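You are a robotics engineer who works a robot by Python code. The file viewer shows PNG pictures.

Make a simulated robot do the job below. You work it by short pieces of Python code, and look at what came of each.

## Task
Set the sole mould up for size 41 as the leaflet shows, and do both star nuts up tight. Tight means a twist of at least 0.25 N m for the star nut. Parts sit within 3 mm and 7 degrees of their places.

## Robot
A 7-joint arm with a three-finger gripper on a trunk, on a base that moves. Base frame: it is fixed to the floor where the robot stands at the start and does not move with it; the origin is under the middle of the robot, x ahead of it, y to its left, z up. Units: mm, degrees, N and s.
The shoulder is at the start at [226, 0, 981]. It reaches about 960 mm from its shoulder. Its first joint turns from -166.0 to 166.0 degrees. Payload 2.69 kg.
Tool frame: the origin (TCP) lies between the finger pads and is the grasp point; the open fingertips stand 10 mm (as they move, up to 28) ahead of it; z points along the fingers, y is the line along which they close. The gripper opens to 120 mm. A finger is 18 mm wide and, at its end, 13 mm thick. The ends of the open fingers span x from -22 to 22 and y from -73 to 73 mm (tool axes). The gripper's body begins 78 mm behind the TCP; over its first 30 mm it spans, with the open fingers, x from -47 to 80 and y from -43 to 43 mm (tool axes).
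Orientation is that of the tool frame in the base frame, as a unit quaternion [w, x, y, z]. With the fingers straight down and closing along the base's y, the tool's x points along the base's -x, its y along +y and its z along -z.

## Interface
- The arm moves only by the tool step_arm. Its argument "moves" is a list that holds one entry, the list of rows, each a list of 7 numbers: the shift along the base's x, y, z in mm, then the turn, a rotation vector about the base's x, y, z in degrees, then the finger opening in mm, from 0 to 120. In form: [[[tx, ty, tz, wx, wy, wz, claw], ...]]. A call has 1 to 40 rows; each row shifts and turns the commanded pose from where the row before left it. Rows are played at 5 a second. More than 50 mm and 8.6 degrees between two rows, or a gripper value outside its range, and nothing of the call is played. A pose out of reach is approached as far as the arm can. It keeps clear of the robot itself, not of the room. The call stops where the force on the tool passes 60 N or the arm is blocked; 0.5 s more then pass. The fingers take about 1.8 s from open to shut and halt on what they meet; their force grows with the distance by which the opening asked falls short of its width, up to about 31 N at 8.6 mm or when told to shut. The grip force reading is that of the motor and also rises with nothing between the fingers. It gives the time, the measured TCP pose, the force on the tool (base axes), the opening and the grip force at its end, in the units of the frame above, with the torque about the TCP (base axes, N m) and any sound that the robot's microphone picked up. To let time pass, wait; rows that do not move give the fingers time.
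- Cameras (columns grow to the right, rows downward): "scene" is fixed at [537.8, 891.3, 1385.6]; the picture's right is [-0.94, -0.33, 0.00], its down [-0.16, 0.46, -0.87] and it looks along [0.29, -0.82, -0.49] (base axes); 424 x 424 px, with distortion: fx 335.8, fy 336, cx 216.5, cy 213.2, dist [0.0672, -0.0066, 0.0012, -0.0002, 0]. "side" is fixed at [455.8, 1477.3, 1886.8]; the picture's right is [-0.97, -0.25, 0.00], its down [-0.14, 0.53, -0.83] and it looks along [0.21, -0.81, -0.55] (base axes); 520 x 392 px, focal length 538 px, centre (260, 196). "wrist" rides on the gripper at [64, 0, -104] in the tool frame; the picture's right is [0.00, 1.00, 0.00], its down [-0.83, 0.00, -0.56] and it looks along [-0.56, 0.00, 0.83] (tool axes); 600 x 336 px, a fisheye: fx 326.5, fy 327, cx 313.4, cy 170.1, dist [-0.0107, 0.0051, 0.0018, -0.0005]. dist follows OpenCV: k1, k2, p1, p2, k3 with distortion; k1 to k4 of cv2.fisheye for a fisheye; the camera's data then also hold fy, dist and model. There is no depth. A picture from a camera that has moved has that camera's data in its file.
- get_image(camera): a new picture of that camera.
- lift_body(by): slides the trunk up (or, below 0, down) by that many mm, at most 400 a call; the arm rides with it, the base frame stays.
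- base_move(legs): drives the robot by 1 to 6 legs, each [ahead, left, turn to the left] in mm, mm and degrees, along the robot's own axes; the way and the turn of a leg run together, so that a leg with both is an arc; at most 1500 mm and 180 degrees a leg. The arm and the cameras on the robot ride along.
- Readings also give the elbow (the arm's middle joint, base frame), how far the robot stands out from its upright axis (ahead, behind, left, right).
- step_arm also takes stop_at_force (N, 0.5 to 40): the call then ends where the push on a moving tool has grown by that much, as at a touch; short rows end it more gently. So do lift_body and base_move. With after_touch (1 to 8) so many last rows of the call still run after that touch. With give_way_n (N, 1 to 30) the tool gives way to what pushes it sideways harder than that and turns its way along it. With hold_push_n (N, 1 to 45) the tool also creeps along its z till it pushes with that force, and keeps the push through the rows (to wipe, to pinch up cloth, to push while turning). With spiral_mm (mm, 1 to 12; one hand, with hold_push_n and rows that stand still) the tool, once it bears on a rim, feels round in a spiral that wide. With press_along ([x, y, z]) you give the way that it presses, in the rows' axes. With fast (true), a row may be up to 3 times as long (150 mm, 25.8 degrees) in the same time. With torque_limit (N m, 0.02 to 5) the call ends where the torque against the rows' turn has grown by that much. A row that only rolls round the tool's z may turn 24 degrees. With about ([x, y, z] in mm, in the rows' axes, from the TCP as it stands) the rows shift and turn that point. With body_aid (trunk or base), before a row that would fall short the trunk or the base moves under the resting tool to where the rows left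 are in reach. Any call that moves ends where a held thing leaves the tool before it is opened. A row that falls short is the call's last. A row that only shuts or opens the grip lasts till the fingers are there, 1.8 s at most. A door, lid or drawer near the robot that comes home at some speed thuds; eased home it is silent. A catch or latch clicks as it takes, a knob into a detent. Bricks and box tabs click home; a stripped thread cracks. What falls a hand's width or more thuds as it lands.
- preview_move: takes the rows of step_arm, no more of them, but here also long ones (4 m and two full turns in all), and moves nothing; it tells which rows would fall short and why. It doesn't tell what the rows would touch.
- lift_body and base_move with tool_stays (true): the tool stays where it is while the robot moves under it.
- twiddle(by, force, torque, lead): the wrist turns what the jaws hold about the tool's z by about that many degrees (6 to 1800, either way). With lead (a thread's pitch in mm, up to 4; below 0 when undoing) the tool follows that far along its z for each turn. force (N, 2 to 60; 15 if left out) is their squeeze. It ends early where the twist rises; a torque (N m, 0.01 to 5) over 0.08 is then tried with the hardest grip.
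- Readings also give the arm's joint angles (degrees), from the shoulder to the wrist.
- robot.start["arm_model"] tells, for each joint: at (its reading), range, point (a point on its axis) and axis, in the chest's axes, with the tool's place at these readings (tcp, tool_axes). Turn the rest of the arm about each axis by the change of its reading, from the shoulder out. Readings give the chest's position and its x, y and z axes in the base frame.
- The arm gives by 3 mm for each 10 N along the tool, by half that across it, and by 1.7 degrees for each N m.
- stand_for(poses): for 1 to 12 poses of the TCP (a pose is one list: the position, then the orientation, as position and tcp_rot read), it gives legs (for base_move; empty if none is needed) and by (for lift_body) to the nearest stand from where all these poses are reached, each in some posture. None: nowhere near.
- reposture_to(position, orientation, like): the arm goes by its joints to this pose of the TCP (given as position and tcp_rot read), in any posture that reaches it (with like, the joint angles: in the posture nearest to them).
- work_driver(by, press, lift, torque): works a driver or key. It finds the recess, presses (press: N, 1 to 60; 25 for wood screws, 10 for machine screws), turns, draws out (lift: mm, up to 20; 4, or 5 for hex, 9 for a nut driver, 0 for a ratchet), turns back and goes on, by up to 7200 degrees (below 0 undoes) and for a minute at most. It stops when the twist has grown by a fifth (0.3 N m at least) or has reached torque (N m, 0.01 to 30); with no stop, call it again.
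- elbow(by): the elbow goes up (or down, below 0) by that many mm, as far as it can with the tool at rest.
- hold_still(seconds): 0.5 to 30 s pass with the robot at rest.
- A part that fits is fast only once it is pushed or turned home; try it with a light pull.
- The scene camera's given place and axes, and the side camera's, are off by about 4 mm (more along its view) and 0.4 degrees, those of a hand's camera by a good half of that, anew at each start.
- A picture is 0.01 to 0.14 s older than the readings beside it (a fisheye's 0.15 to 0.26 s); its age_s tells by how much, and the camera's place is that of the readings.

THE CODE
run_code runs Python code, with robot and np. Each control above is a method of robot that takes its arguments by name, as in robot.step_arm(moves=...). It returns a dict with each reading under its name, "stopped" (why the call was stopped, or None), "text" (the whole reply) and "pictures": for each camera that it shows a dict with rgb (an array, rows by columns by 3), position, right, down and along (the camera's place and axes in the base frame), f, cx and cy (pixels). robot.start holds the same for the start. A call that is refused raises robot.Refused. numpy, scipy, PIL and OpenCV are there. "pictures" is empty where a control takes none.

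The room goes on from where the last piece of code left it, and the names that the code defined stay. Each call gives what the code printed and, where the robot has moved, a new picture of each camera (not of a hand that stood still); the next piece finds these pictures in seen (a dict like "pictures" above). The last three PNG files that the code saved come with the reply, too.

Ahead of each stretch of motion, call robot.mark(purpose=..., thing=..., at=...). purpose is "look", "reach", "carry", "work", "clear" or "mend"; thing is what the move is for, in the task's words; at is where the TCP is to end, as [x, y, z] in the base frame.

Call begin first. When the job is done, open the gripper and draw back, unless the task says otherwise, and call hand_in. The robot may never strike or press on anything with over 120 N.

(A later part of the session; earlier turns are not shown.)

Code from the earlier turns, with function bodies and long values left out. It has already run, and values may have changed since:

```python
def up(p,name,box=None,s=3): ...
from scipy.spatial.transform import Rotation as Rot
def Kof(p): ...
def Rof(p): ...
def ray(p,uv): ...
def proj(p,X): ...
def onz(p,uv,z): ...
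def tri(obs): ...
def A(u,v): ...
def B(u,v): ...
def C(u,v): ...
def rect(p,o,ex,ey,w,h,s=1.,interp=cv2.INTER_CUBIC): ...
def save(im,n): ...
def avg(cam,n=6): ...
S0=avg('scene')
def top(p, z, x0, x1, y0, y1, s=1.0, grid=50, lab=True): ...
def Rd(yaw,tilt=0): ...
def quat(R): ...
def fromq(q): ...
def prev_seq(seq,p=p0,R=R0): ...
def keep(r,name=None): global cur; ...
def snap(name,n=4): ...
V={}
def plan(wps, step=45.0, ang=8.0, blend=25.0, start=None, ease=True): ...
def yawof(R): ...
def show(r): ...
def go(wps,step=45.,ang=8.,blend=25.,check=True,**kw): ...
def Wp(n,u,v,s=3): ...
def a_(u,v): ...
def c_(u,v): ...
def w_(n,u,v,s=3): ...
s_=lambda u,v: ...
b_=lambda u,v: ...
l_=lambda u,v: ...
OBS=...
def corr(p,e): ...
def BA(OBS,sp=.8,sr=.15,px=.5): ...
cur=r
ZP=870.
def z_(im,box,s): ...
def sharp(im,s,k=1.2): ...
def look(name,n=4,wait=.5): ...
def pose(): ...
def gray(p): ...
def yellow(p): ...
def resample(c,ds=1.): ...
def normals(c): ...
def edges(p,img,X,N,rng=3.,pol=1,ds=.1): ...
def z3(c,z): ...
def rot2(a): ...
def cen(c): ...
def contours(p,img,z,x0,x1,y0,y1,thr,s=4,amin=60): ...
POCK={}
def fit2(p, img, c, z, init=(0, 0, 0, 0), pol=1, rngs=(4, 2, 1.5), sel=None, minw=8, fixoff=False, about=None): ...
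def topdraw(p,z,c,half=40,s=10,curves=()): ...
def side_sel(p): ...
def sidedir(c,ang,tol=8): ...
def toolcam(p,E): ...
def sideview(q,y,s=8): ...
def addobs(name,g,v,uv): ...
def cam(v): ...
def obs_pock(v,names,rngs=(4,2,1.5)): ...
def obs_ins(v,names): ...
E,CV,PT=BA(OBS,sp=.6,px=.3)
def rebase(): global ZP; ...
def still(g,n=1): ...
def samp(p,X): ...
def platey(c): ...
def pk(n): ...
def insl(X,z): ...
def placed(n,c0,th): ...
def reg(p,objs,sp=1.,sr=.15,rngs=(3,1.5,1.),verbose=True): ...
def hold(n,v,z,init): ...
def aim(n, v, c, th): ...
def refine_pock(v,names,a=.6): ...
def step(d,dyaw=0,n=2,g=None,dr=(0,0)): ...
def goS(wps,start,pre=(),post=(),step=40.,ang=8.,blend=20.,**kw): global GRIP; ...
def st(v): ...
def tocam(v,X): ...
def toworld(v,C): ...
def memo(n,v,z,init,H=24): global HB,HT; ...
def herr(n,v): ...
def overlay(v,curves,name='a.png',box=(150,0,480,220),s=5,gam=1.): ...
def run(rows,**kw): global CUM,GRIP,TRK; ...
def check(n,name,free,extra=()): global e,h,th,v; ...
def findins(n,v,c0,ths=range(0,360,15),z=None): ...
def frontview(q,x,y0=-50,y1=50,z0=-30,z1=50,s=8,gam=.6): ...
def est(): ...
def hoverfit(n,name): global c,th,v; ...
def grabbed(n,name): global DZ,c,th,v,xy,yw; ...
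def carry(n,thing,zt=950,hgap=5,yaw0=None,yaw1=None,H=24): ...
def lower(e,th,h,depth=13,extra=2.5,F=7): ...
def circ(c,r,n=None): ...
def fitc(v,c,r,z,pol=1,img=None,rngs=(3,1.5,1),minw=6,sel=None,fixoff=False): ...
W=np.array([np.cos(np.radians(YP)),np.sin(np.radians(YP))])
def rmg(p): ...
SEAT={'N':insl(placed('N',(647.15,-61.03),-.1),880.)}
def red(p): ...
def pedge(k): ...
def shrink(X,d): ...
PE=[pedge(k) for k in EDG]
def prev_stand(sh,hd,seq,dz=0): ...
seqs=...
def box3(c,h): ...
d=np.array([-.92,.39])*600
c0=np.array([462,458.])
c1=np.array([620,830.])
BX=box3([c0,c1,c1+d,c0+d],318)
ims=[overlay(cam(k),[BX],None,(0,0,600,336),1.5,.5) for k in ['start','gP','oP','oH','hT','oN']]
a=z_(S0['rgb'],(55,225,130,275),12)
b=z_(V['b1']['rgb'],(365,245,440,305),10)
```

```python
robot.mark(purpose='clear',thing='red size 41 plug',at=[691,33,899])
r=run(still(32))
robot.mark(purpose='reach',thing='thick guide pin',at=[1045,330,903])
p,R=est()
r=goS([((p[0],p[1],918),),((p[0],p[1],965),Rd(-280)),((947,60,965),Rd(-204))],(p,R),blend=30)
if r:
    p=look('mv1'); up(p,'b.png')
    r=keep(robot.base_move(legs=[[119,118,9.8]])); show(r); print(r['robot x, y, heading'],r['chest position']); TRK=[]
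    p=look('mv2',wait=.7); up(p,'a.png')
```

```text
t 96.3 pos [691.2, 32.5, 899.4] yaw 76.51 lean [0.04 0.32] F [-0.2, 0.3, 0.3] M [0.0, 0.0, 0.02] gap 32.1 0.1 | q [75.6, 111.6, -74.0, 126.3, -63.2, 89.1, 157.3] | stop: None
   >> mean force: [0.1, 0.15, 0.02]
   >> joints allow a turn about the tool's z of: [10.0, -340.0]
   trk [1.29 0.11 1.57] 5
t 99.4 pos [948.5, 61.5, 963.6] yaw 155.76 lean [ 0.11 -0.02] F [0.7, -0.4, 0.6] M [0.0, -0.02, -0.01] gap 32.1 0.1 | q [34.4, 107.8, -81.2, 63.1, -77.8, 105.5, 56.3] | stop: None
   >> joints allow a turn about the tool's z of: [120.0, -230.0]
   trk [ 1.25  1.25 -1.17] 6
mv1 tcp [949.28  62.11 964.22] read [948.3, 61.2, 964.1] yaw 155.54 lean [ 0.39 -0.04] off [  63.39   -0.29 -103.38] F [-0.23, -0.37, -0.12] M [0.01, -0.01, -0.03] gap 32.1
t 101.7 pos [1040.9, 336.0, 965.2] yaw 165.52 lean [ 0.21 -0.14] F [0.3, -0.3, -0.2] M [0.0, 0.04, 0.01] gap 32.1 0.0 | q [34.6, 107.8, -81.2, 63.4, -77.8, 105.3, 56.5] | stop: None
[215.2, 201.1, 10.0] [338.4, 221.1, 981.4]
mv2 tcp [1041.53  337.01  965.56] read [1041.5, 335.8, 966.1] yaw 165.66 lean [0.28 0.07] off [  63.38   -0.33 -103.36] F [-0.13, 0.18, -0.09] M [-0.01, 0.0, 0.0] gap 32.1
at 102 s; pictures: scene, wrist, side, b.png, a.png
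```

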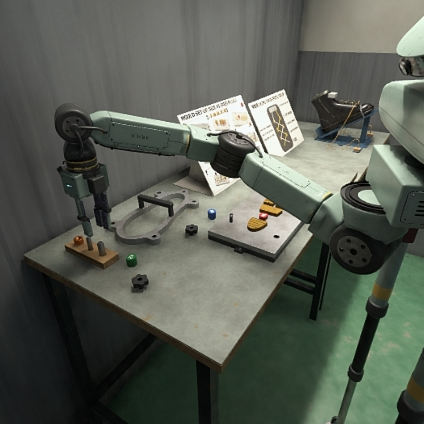

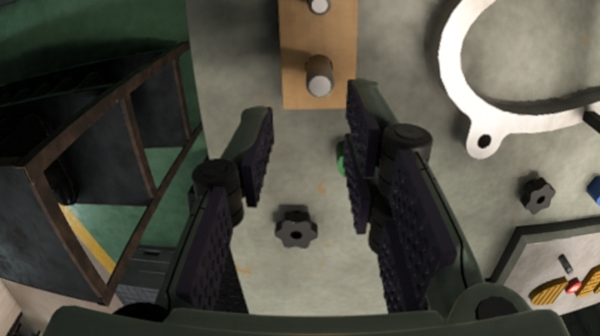

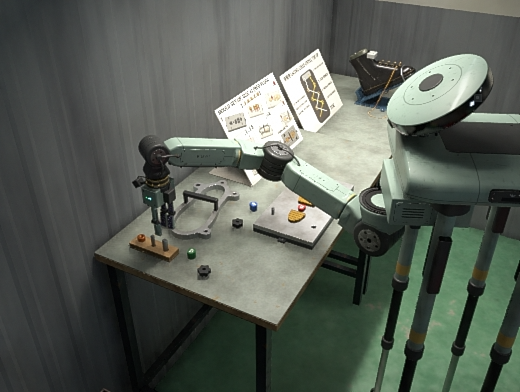

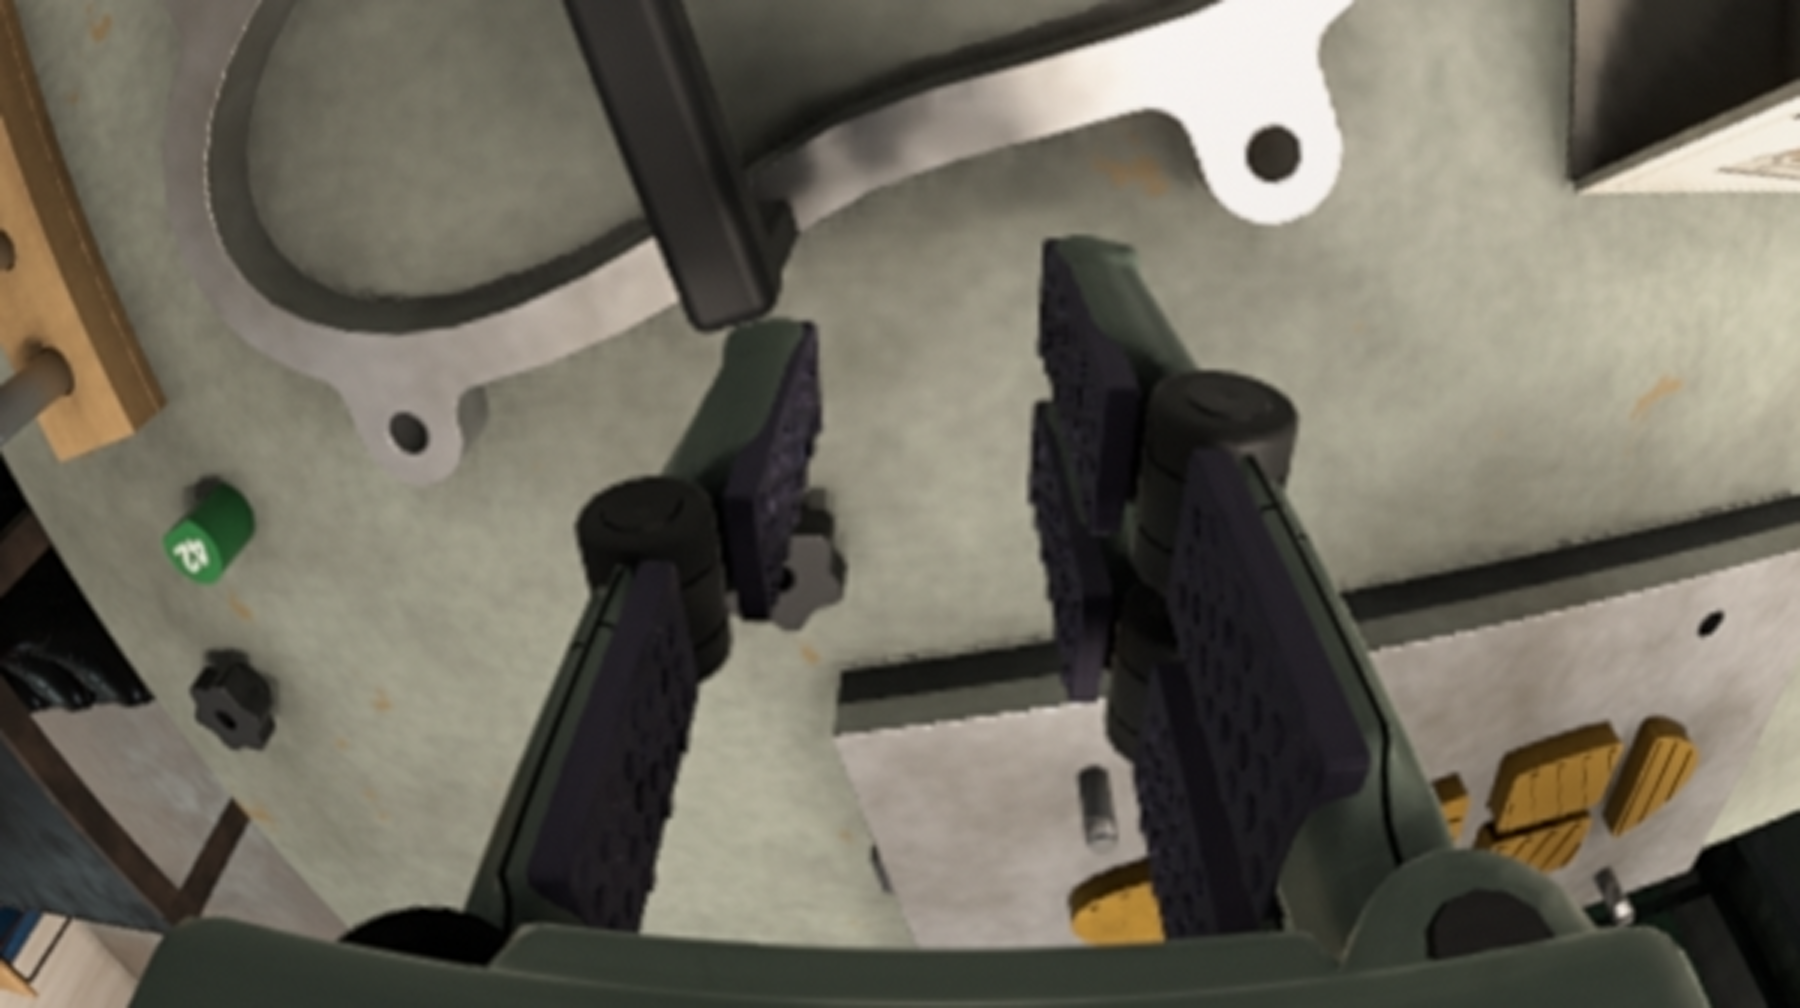

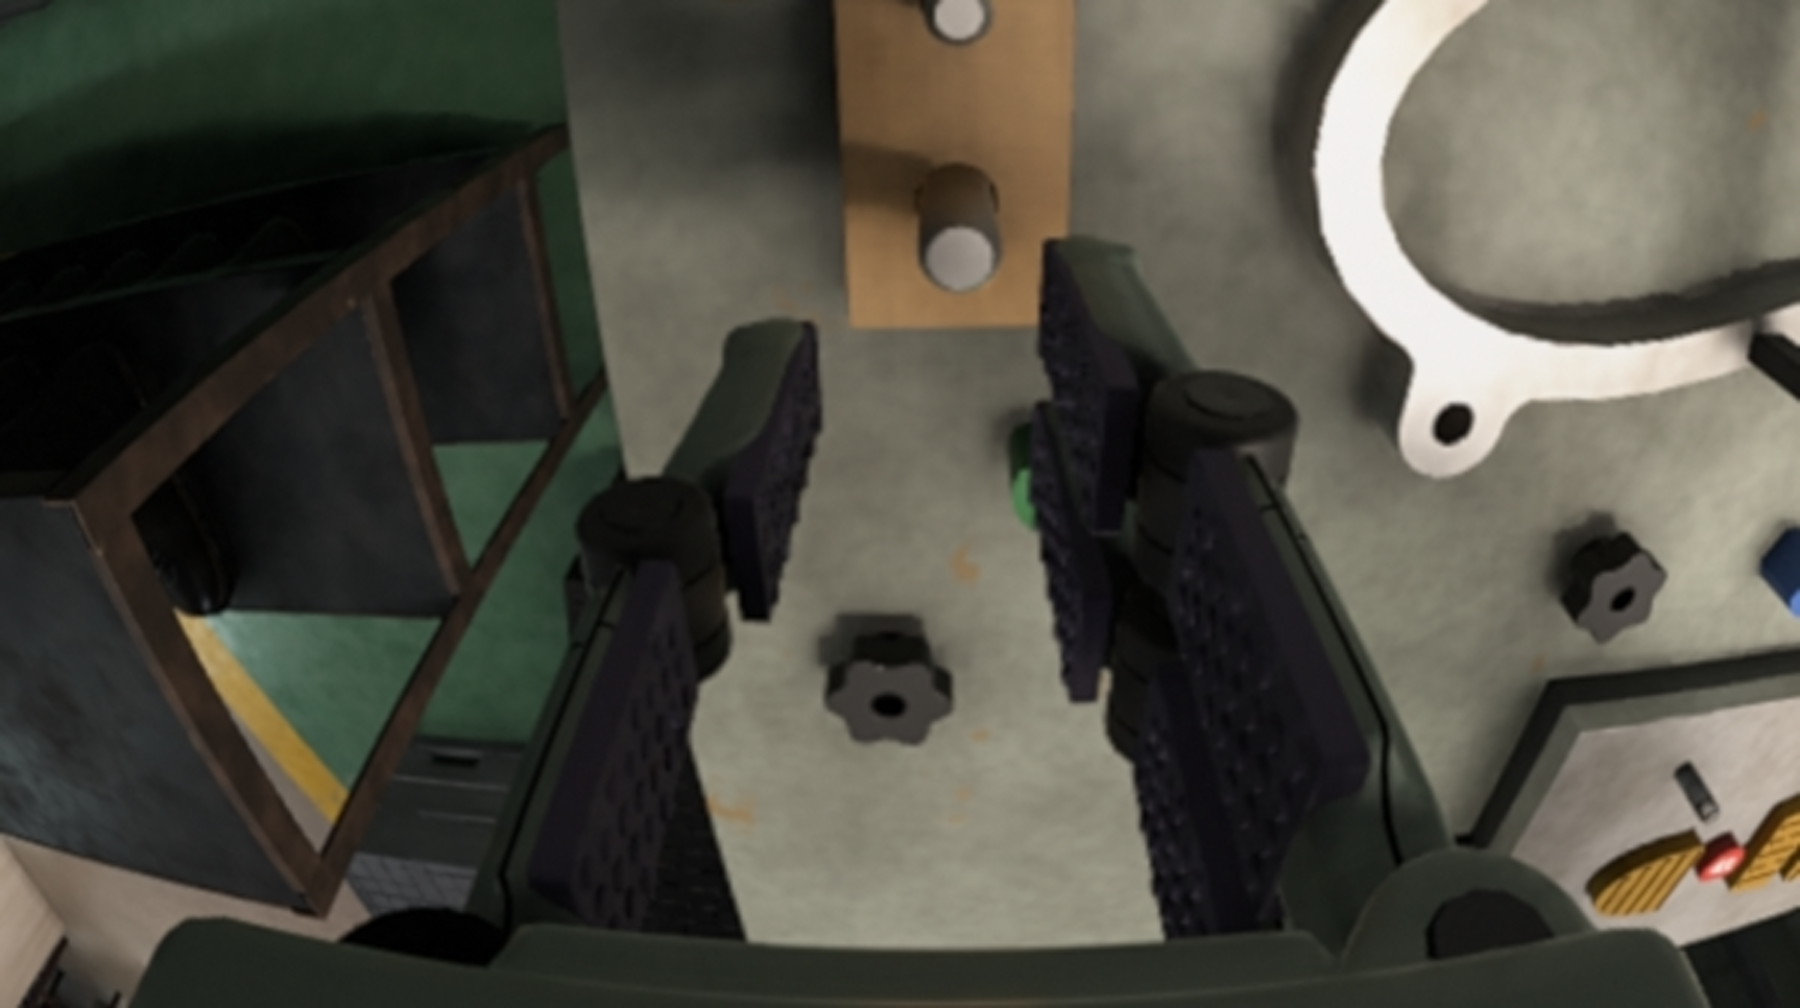

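```python
REG=dict(CV)
for n,g,vn,u_,v_ in [('rh1','G','mv1',408,433),('rh2','G','mv1',1273,154),('hole2','P','mv1',1711,623),('pl2','P','mv1',835,734),('nut2','N','mv1',226,719),('rackA','K','mv1',63,462),('rackB','K','mv1',137,430),
  ('rh1','G','mv2',1453,424),('nut2','N','mv2',888,705),('nut1','N','mv2',1623,598),('pinB','I','mv2',959,258),('pinS','I','mv2',959,16),('pl2','P','mv2',1580,731),('rackA','K','mv2',850,326),
  ('nut1','N','hM',752,785),('stud1','S','hM',280,851),('stud1','S','mv1',1102,842),('rackB','K','hM',1659,464),('rackA','K','b1',1294,746),('rackB','K','b1',1220,738)]:
    addobs(n,g,*w_(vn,u_,v_))
obs_pock('hM',['heel'],rngs=(5,3,2))
for vn in ['oF','oN']: obs_pock(vn,['heel','plug'])
E2,CV2,PT2=BA(OBS,sp=.8,px=.35)
for n in ['pinB','pinS','bush','rackA','rackB','nut1','nut2','stud1','rh1','rh2','rh3','rh4','rh5','Pheel','hole2']: print(n,PT2[n],[(v_,(proj(CV2[v_],PT2[n])[0]-uv).round(1).tolist()) for v_,uv in OBS[n][1]])
```

```text
hM heel [ 1.02  1.76 -0.33 -0.42] 0.11 0.24 183
oF heel [-0.01  0.02  0.13 -0.01] 0.1 0.11 183
oF plug [-0.01  0.03  0.55  0.01] 0.08 0.1 85
oN heel [ 0.03 -0.06 -0.22 -0.04] 0.1 0.13 183
oN plug [-0.08  0.06 -0.44  0.01] 0.1 0.11 85
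cost 68.1631535215313 200 E [ 1.84 -0.48 -1.81 -0.25  0.24  0.06] [0.42 1.07 1.44 0.1  0.08 0.08]
b1 [ 0.14 -0.08 -0.91 -0.    0.   -0.04]
hF [ 0.12 -0.33  0.16  0.09  0.04  0.05]
hM [-0.13  0.12  0.53 -0.04 -0.06  0.02]
l3 [-0.05 -0.2  -0.24 -0.03  0.06  0.  ]
leaf [-0.25 -0.07  0.27 -0.05  0.19 -0.07]
mv1 [ 0.38  0.42 -0.41 -0.06 -0.08 -0.  ]
mv2 [-0.12 -0.4   0.52  0.07 -0.03  0.09]
oF [ 0.14 -0.24 -0.21  0.03  0.03 -0.02]
oN [-0.16 -0.06 -0.24  0.01 -0.04 -0.01]
scene [ 1.15  2.68 -5.56 -0.64  0.12  0.31]
side [ 1.21  4.13  3.94 -0.05 -0.04 -0.01]
start [ 0.15  0.9   0.25 -0.1  -0.02  0.01]
{'G': np.float64(859.1), 'I': np.float64(895.3), 'K': np.float64(858.8), 'L': np.float64(844.4), 'N': np.float64(860.9), 'P': np.float64(868.8), 'S': np.float64(895.4), 'T': np.float64(840.0), 'U': np.float64(864.7), 'Y': np.float64(864.3)} [1.82 1.86 1.85 1.91 1.82 1.79 1.82 1.86 1.8  1.85]
pinB [1044.83  330.32  895.32] [('scene', [0.3, 0.3]), ('side', [0.1, -0.2]), ('b1', [-0.3, -0.1]), ('mv2', [-0.1, -0.0])]
pinS [1088.82  319.46  895.2 ] [('scene', [0.0, 0.4]), ('side', [0.1, -0.4]), ('b1', [0.2, 0.5]), ('mv2', [0.0, 0.0])]
bush [1132.84  309.    876.77] [('scene', [0.1, 0.1]), ('side', [0.0, 0.2]), ('b1', [-0.0, 0.2])]
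rackA [1022.42  361.    858.76] [('mv1', [-0.2, -0.2]), ('mv2', [0.1, 0.1]), ('b1', [0.3, -0.1])]
rackB [1011.75  312.17  858.78] [('mv1', [-0.3, -0.0]), ('hM', [-0.1, 0.0]), ('b1', [-0.0, -0.3])]
nut1 [878.2  139.52 860.84] [('scene', [0.0, -0.2]), ('start', [0.3, -0.1]), ('b1', [-0.2, -0.2]), ('side', [0.1, 0.0]), ('mv2', [-0.0, 0.3]), ('hM', [0.2, 0.2])]
nut2 [905.06 384.98 861.03] [('scene', [-0.2, 0.3]), ('side', [-0.3, 0.1]), ('mv1', [0.3, 0.1]), ('mv2', [0.1, -0.1])]
stud1 [774.72  85.24 895.41] [('scene', [0.4, -0.3]), ('side', [0.2, -0.5]), ('start', [0.6, 1.4]), ('b1', [-0.3, 0.1]), ('hM', [-0.1, -0.6]), ('mv1', [0.2, -0.3])]
rh1 [961.17 212.48 859.17] [('scene', [0.1, -0.1]), ('start', [0.6, 0.5]), ('b1', [0.3, -0.2]), ('side', [-0.2, -0.2]), ('mv1', [0.4, 0.0]), ('mv2', [0.0, -0.3])]
rh2 [935.42 -16.2  859.08] [('scene', [0.2, -0.1]), ('start', [0.2, 0.2]), ('b1', [0.0, 0.0]), ('leaf', [-0.0, 0.2]), ('side', [0.1, 0.1]), ('mv1', [0.1, 0.1])]
rh3 [999.03 -73.9  859.2 ] [('scene', [-0.2, -0.1]), ('start', [0.2, -0.4]), ('b1', [0.0, -0.1]), ('leaf', [-0.2, 0.1]), ('side', [0.0, 0.1])]
rh4 [1078.79  -37.47  859.13] [('scene', [-0.0, -0.3]), ('start', [0.1, -0.1]), ('b1', [0.0, -0.0]), ('side', [-0.0, -0.1])]
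rh5 [1112.68  189.6   859.13] [('scene', [-0.3, -0.0]), ('b1', [-0.3, 0.2]), ('side', [0.1, 0.0]), ('leaf', [0.3, -0.3])]
Pheel [700.31  85.28 868.67] [('start', [-0.0, -0.0]), ('b1', [0.1, 0.0]), ('hM', [-0.1, 0.3]), ('oF', [0.0, -0.0]), ('oN', [-0.0, 0.1])]
hole2 [ 729.67 -140.67  868.81] [('scene', [-0.1, 0.1]), ('b1', [-0.0, -0.1]), ('side', [-0.1, 0.0]), ('mv1', [0.0, -0.1])]
at 102 s; pictures: none, as the robot has not moved
```

```python
E=np.array([1.75,-.45,-1.78,-.24,.25,.0])
def withtcp(q):
    q=dict(q); tc=toolcam(q,E); q['R']=Rot.from_matrix(Rof(q)@Rof(tc).T); q['tcp']=q['position']-q['R'].apply(tc['position']); return q
v=withtcp(CV2['mv2']); print(v['tcp'],toolcam(v,E)['position'])
r=goS([((1044.8,330.3,935),Rd(-194),30),((1044.8,330.3,901),)],st(v),step=20)
p=look('hB'); q=toolcam(p,E); up(p,'a.png',(200,40,420,220),7)
zt=(p['tcp'][2]+cur['position'][2])/2-895.3; print(zt,fitc(q,(0,0),6.2,zt,pol=-1,rngs=(4,2,1)))
```

```text
[1041.75  337.06  964.84] [  64.75    1.41 -104.59]
t 103.9 pos [1045.4, 328.3, 901.7] yaw 166.22 lean [ 0.34 -0.04] F [0.5, -0.5, -0.5] M [-0.01, 0.0, 0.0] gap 32.1 0.0 | q [37.4, 103.0, -83.7, 69.0, -80.2, 100.2, 57.3] | stop: None
   >> joints allow a turn about the tool's z of: [120.0, -230.0]
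   trk [0. 0. 0.] 1
hB tcp [1045.84  328.5   901.33] read [1045.5, 328.2, 901.2] yaw 166.05 lean [ 0.19 -0.03] off [  63.39   -0.34 -103.37] F [-0.06, -0.13, -0.32] M [0.01, -0.03, -0.02] gap 32.1
5.962789549109289 [ 0.58 -1.21  9.56  0.07  6.  ]
at 104 s; pictures: scene, wrist, side, a.png
```

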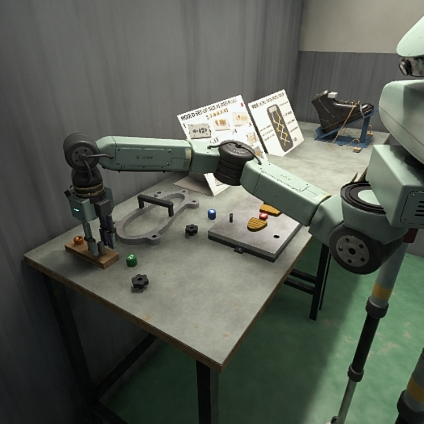

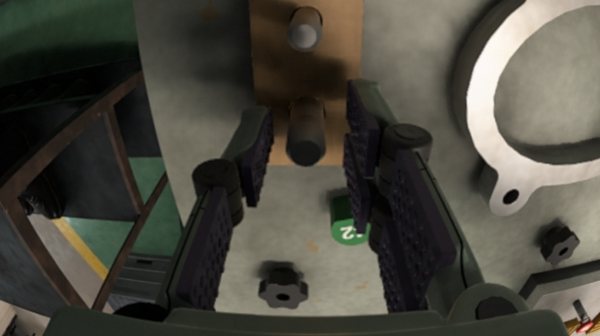

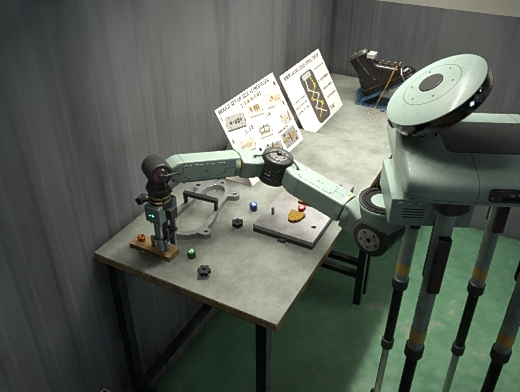

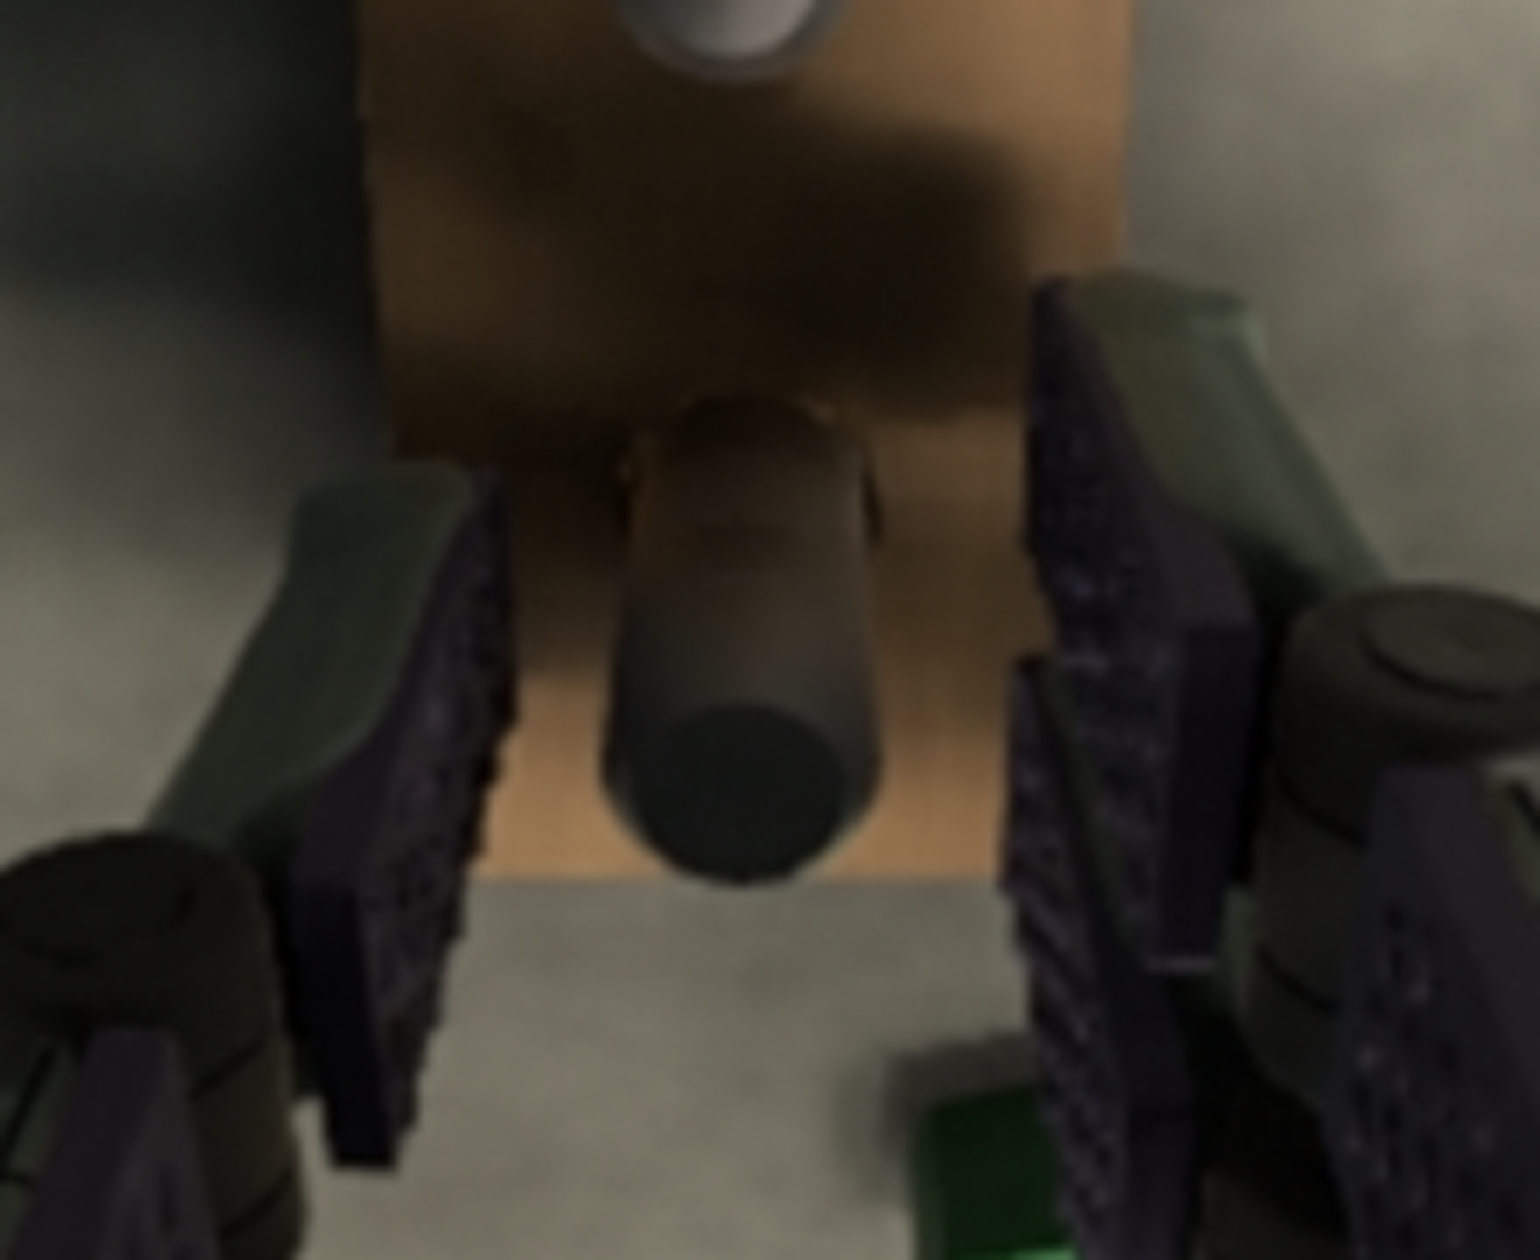

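```python
def px(u,v_,box=(200,40),s=7): return np.array([(u+.5)/s-.5+box[0],(v_+.5)/s-.5+box[1]])
t=onz(q,px(741,794),zt)[0]; d=p['R'].apply([t[0],t[1]-.5,0]); print(t,d)
r=run(step([d[0],d[1],0],0,1,g=24)+still(24)+still(5))
p=look('gB'); q=toolcam(p,E); overlay(q,[],box=(200,40,420,220),s=7,gam=.55);
```

```text
[-1.6  -0.77  5.96] [-1.25  1.62 -0.  ]
t 105.6 pos [1045.2, 330.6, 900.8] yaw 166.11 lean [-0.01 -0.11] F [0.5, -0.3, 0.5] M [-0.03, 0.0, 0.01] gap 15.8 30.9 | q [37.0, 103.0, -83.8, 68.8, -80.1, 100.4, 57.5] | stop: None
   >> mean force: [-0.18, -0.14, -0.21]
   >> joints allow a turn about the tool's z of: [120.0, -230.0]
   trk [ 0.52  0.34 -0.45] 2
gB tcp [1044.45  329.99  900.58] read [1045.2, 330.6, 900.8] yaw 166.09 lean [ 0.02 -0.13] off [  63.37   -0.32 -103.36] F [-0.03, -0.12, 0.22] M [0.0, 0.01, -0.04] gap 15.8
at 106 s; pictures: scene, wrist, side, a.png
```

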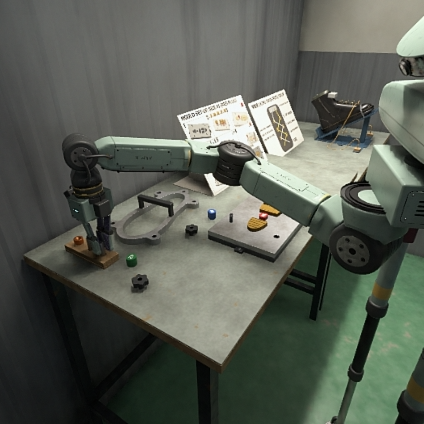

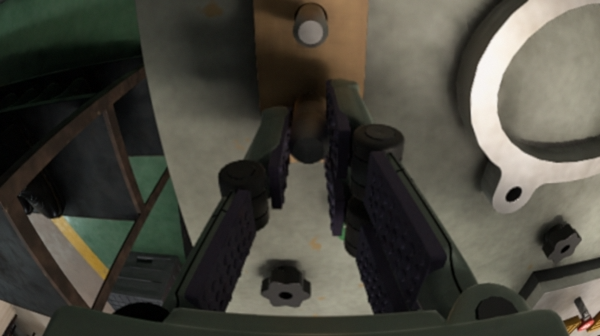

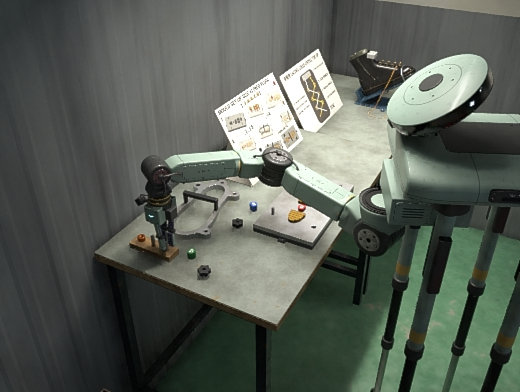

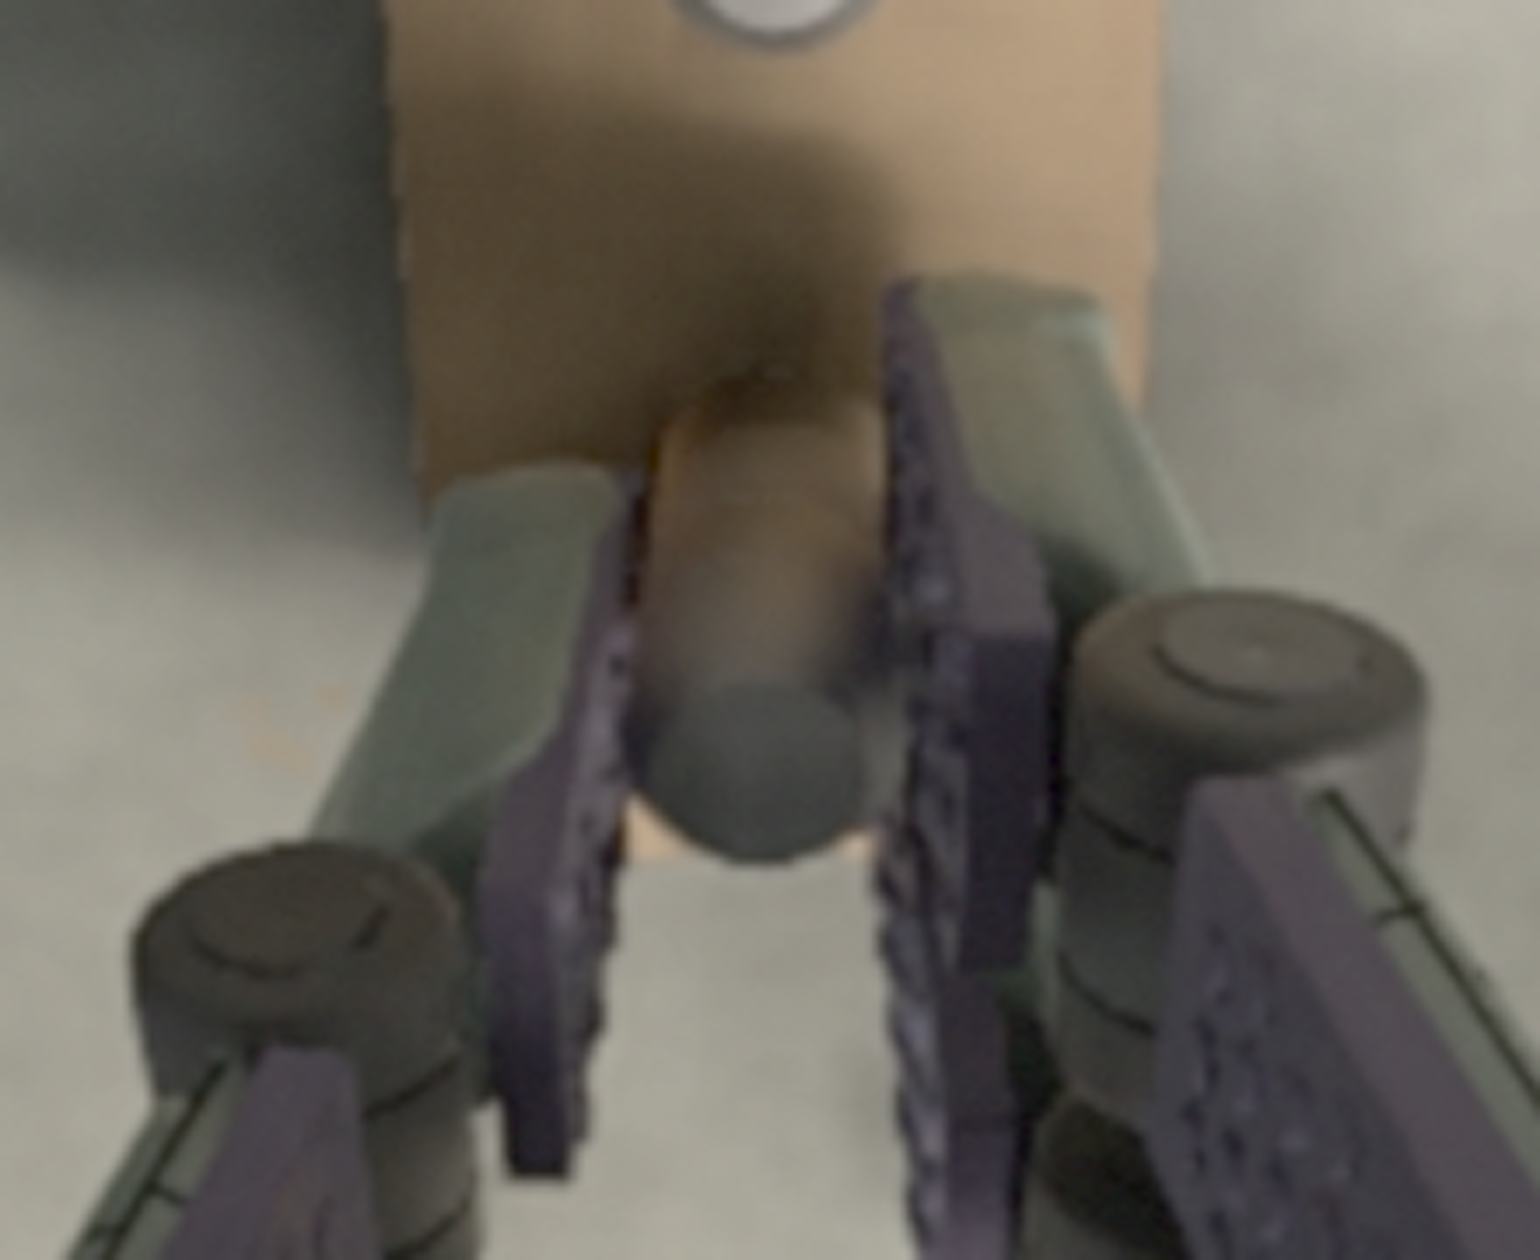

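```python
H1=cen(POCK['h1']);H2=cen(POCK['h2'])
robot.mark(purpose='carry',thing='thick guide pin to the large hole',at=[635,118,912])
p,R=est()
pre=step([0,0,24],0,3)
r=goS([((p[0],p[1],952),),((*H1,952),Rd(-193.4)),((*H1,935),)],(p+[0,0,24],R),pre=pre,step=35,blend=15)
if r:
    p=look('oB'); v=reg(corr(p,E),PE+[SEAT['mid'],SEAT['heel'],SEAT['N']]); CV['oB']=v; overlay(v,[z3(POCK['h1'],ZP)],box=(200,20,420,200),s=7,gam=.7)
```

```text
t 110.3 pos [632.0, 119.5, 933.6] yaw 166.56 lean [-0.21  0.14] F [0.4, -0.1, -1.1] M [-0.01, -0.01, -0.02] gap 15.8 30.6 | q [118.8, 103.7, -52.8, 142.7, -51.5, 99.7, 55.6] | stop: None
   >> joints allow a turn about the tool's z of: [0.0, -240.0]
   trk [-1.91  0.95 -1.07] 3
oB tcp [632.61 119.12 933.52] read [632.2, 119.6, 934.0] yaw 166.49 lean [-0.11  0.17] off [  63.38   -0.31 -103.34] F [-0.07, 0.06, -0.38] M [0.0, 0.01, 0.02] gap 15.8
reg [-0.71  0.27 -0.11  0.   -0.05  0.   -0.   -0.16 -0.06] sd [0.53 0.38 0.32 0.13 0.12 0.06] med 0.26 [0, 37, 103, 0, 7, 0, 96] -> tcp [632.64 119.94 933.76] yaw 166.46 lean [-0.1   0.21]
at 111 s; pictures: scene, wrist, side, a.png
```

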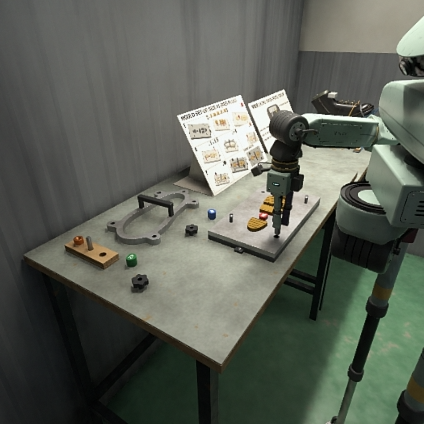

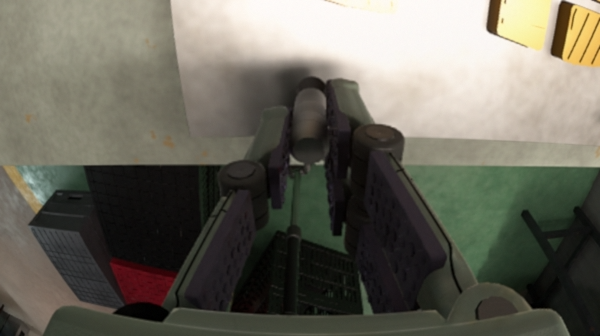

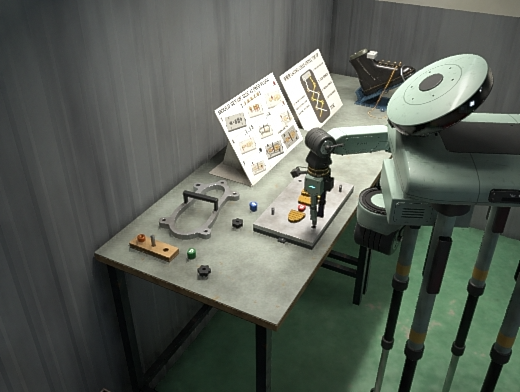

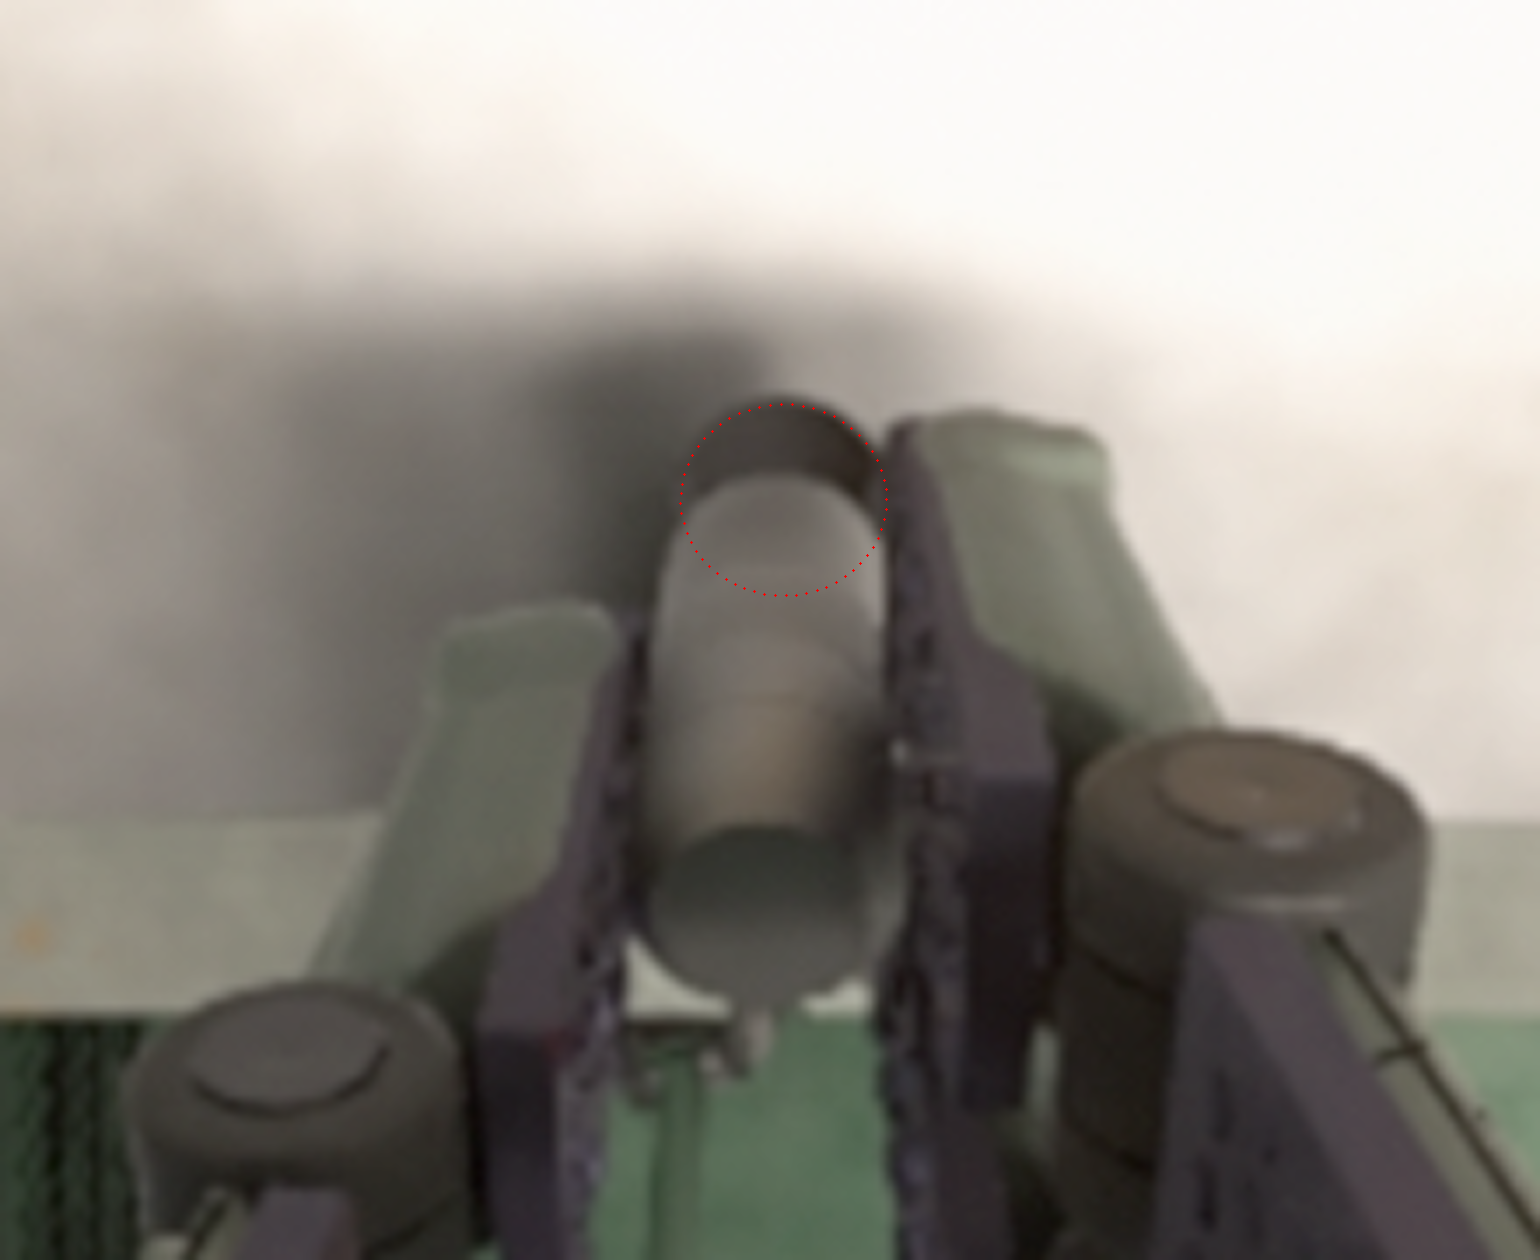

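```python
def arc(n,dirv,thr=.35):
    o=pk(n); m=o['N'][:,:2]@dirv>thr; o['X']=np.repeat(o['X'][m],2,0); o['N']=np.repeat(o['N'][m],2,0); o['ok']=lambda p,X,N:np.ones(len(X),bool); o['minw']=4; return o
v=reg(corr(V['oB'],E),PE+[SEAT['mid'],SEAT['N'],arc('h1',W)]); CV['oB']=v
q=toolcam(V['oB'],E); tp=onz(q,px(760,912,(200,20)),5.4)[0]; print('pin top in tool',tp)
for L in (40,44,48): print(L,onz(q,px(776,473,(200,20)),5.4+L)[0]-[7.75,0,0])
def pinerr(v,tp,L,H):
    b=v['tcp']+v['R'].apply([tp[0],tp[1],tp[2]+L]); print('pin foot',b,'err',b[:2]-H,'over plate',b[2]-ZP); return b[:2]-H,b[2]-ZP
e,h=pinerr(v,tp,50,H1)
print(fitc(v,H1,8.05,ZP,sel=lambda X,N:N@W>.35,minw=4,fixoff=True))
print(robot.preview_move(moves=[step([-e[0],-e[1],-8])+step([0,0,-24],0,6)])['text'])
B_=v['tcp']+v['R'].apply(z3(circ(tp,7.75),tp[2]+46)); overlay(v,[z3(POCK['h1'],ZP),B_],box=(200,20,420,200),s=7,gam=.7)
up(seen['scene'],'b.png',(250,200,310,250),14)
```

```text
reg [-0.61  0.56 -0.05 -0.02 -0.02 -0.11  0.14 -0.17  0.04] sd [0.39 0.37 0.32 0.12 0.1  0.05] med 0.25 [0, 36, 99, 0, 8, 96, 46] -> tcp [632.3  119.87 933.89] yaw 166.57 lean [-0.11  0.25]
pin top in tool [0.18 0.34 5.4 ]
40 [ 4.13  1.06 45.4 ]
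44 [ 2.72  1.05 49.4 ]
48 [ 1.31  1.04 53.4 ]
pin foot [632.29 119.74 878.49] err [-2.51  1.74] over plate 9.464655578065049
[635.05 117.95   8.05   0.11  23.  ]
every row is in reach
at 111 s; pictures: scene, wrist, side, a.png, b.png
```

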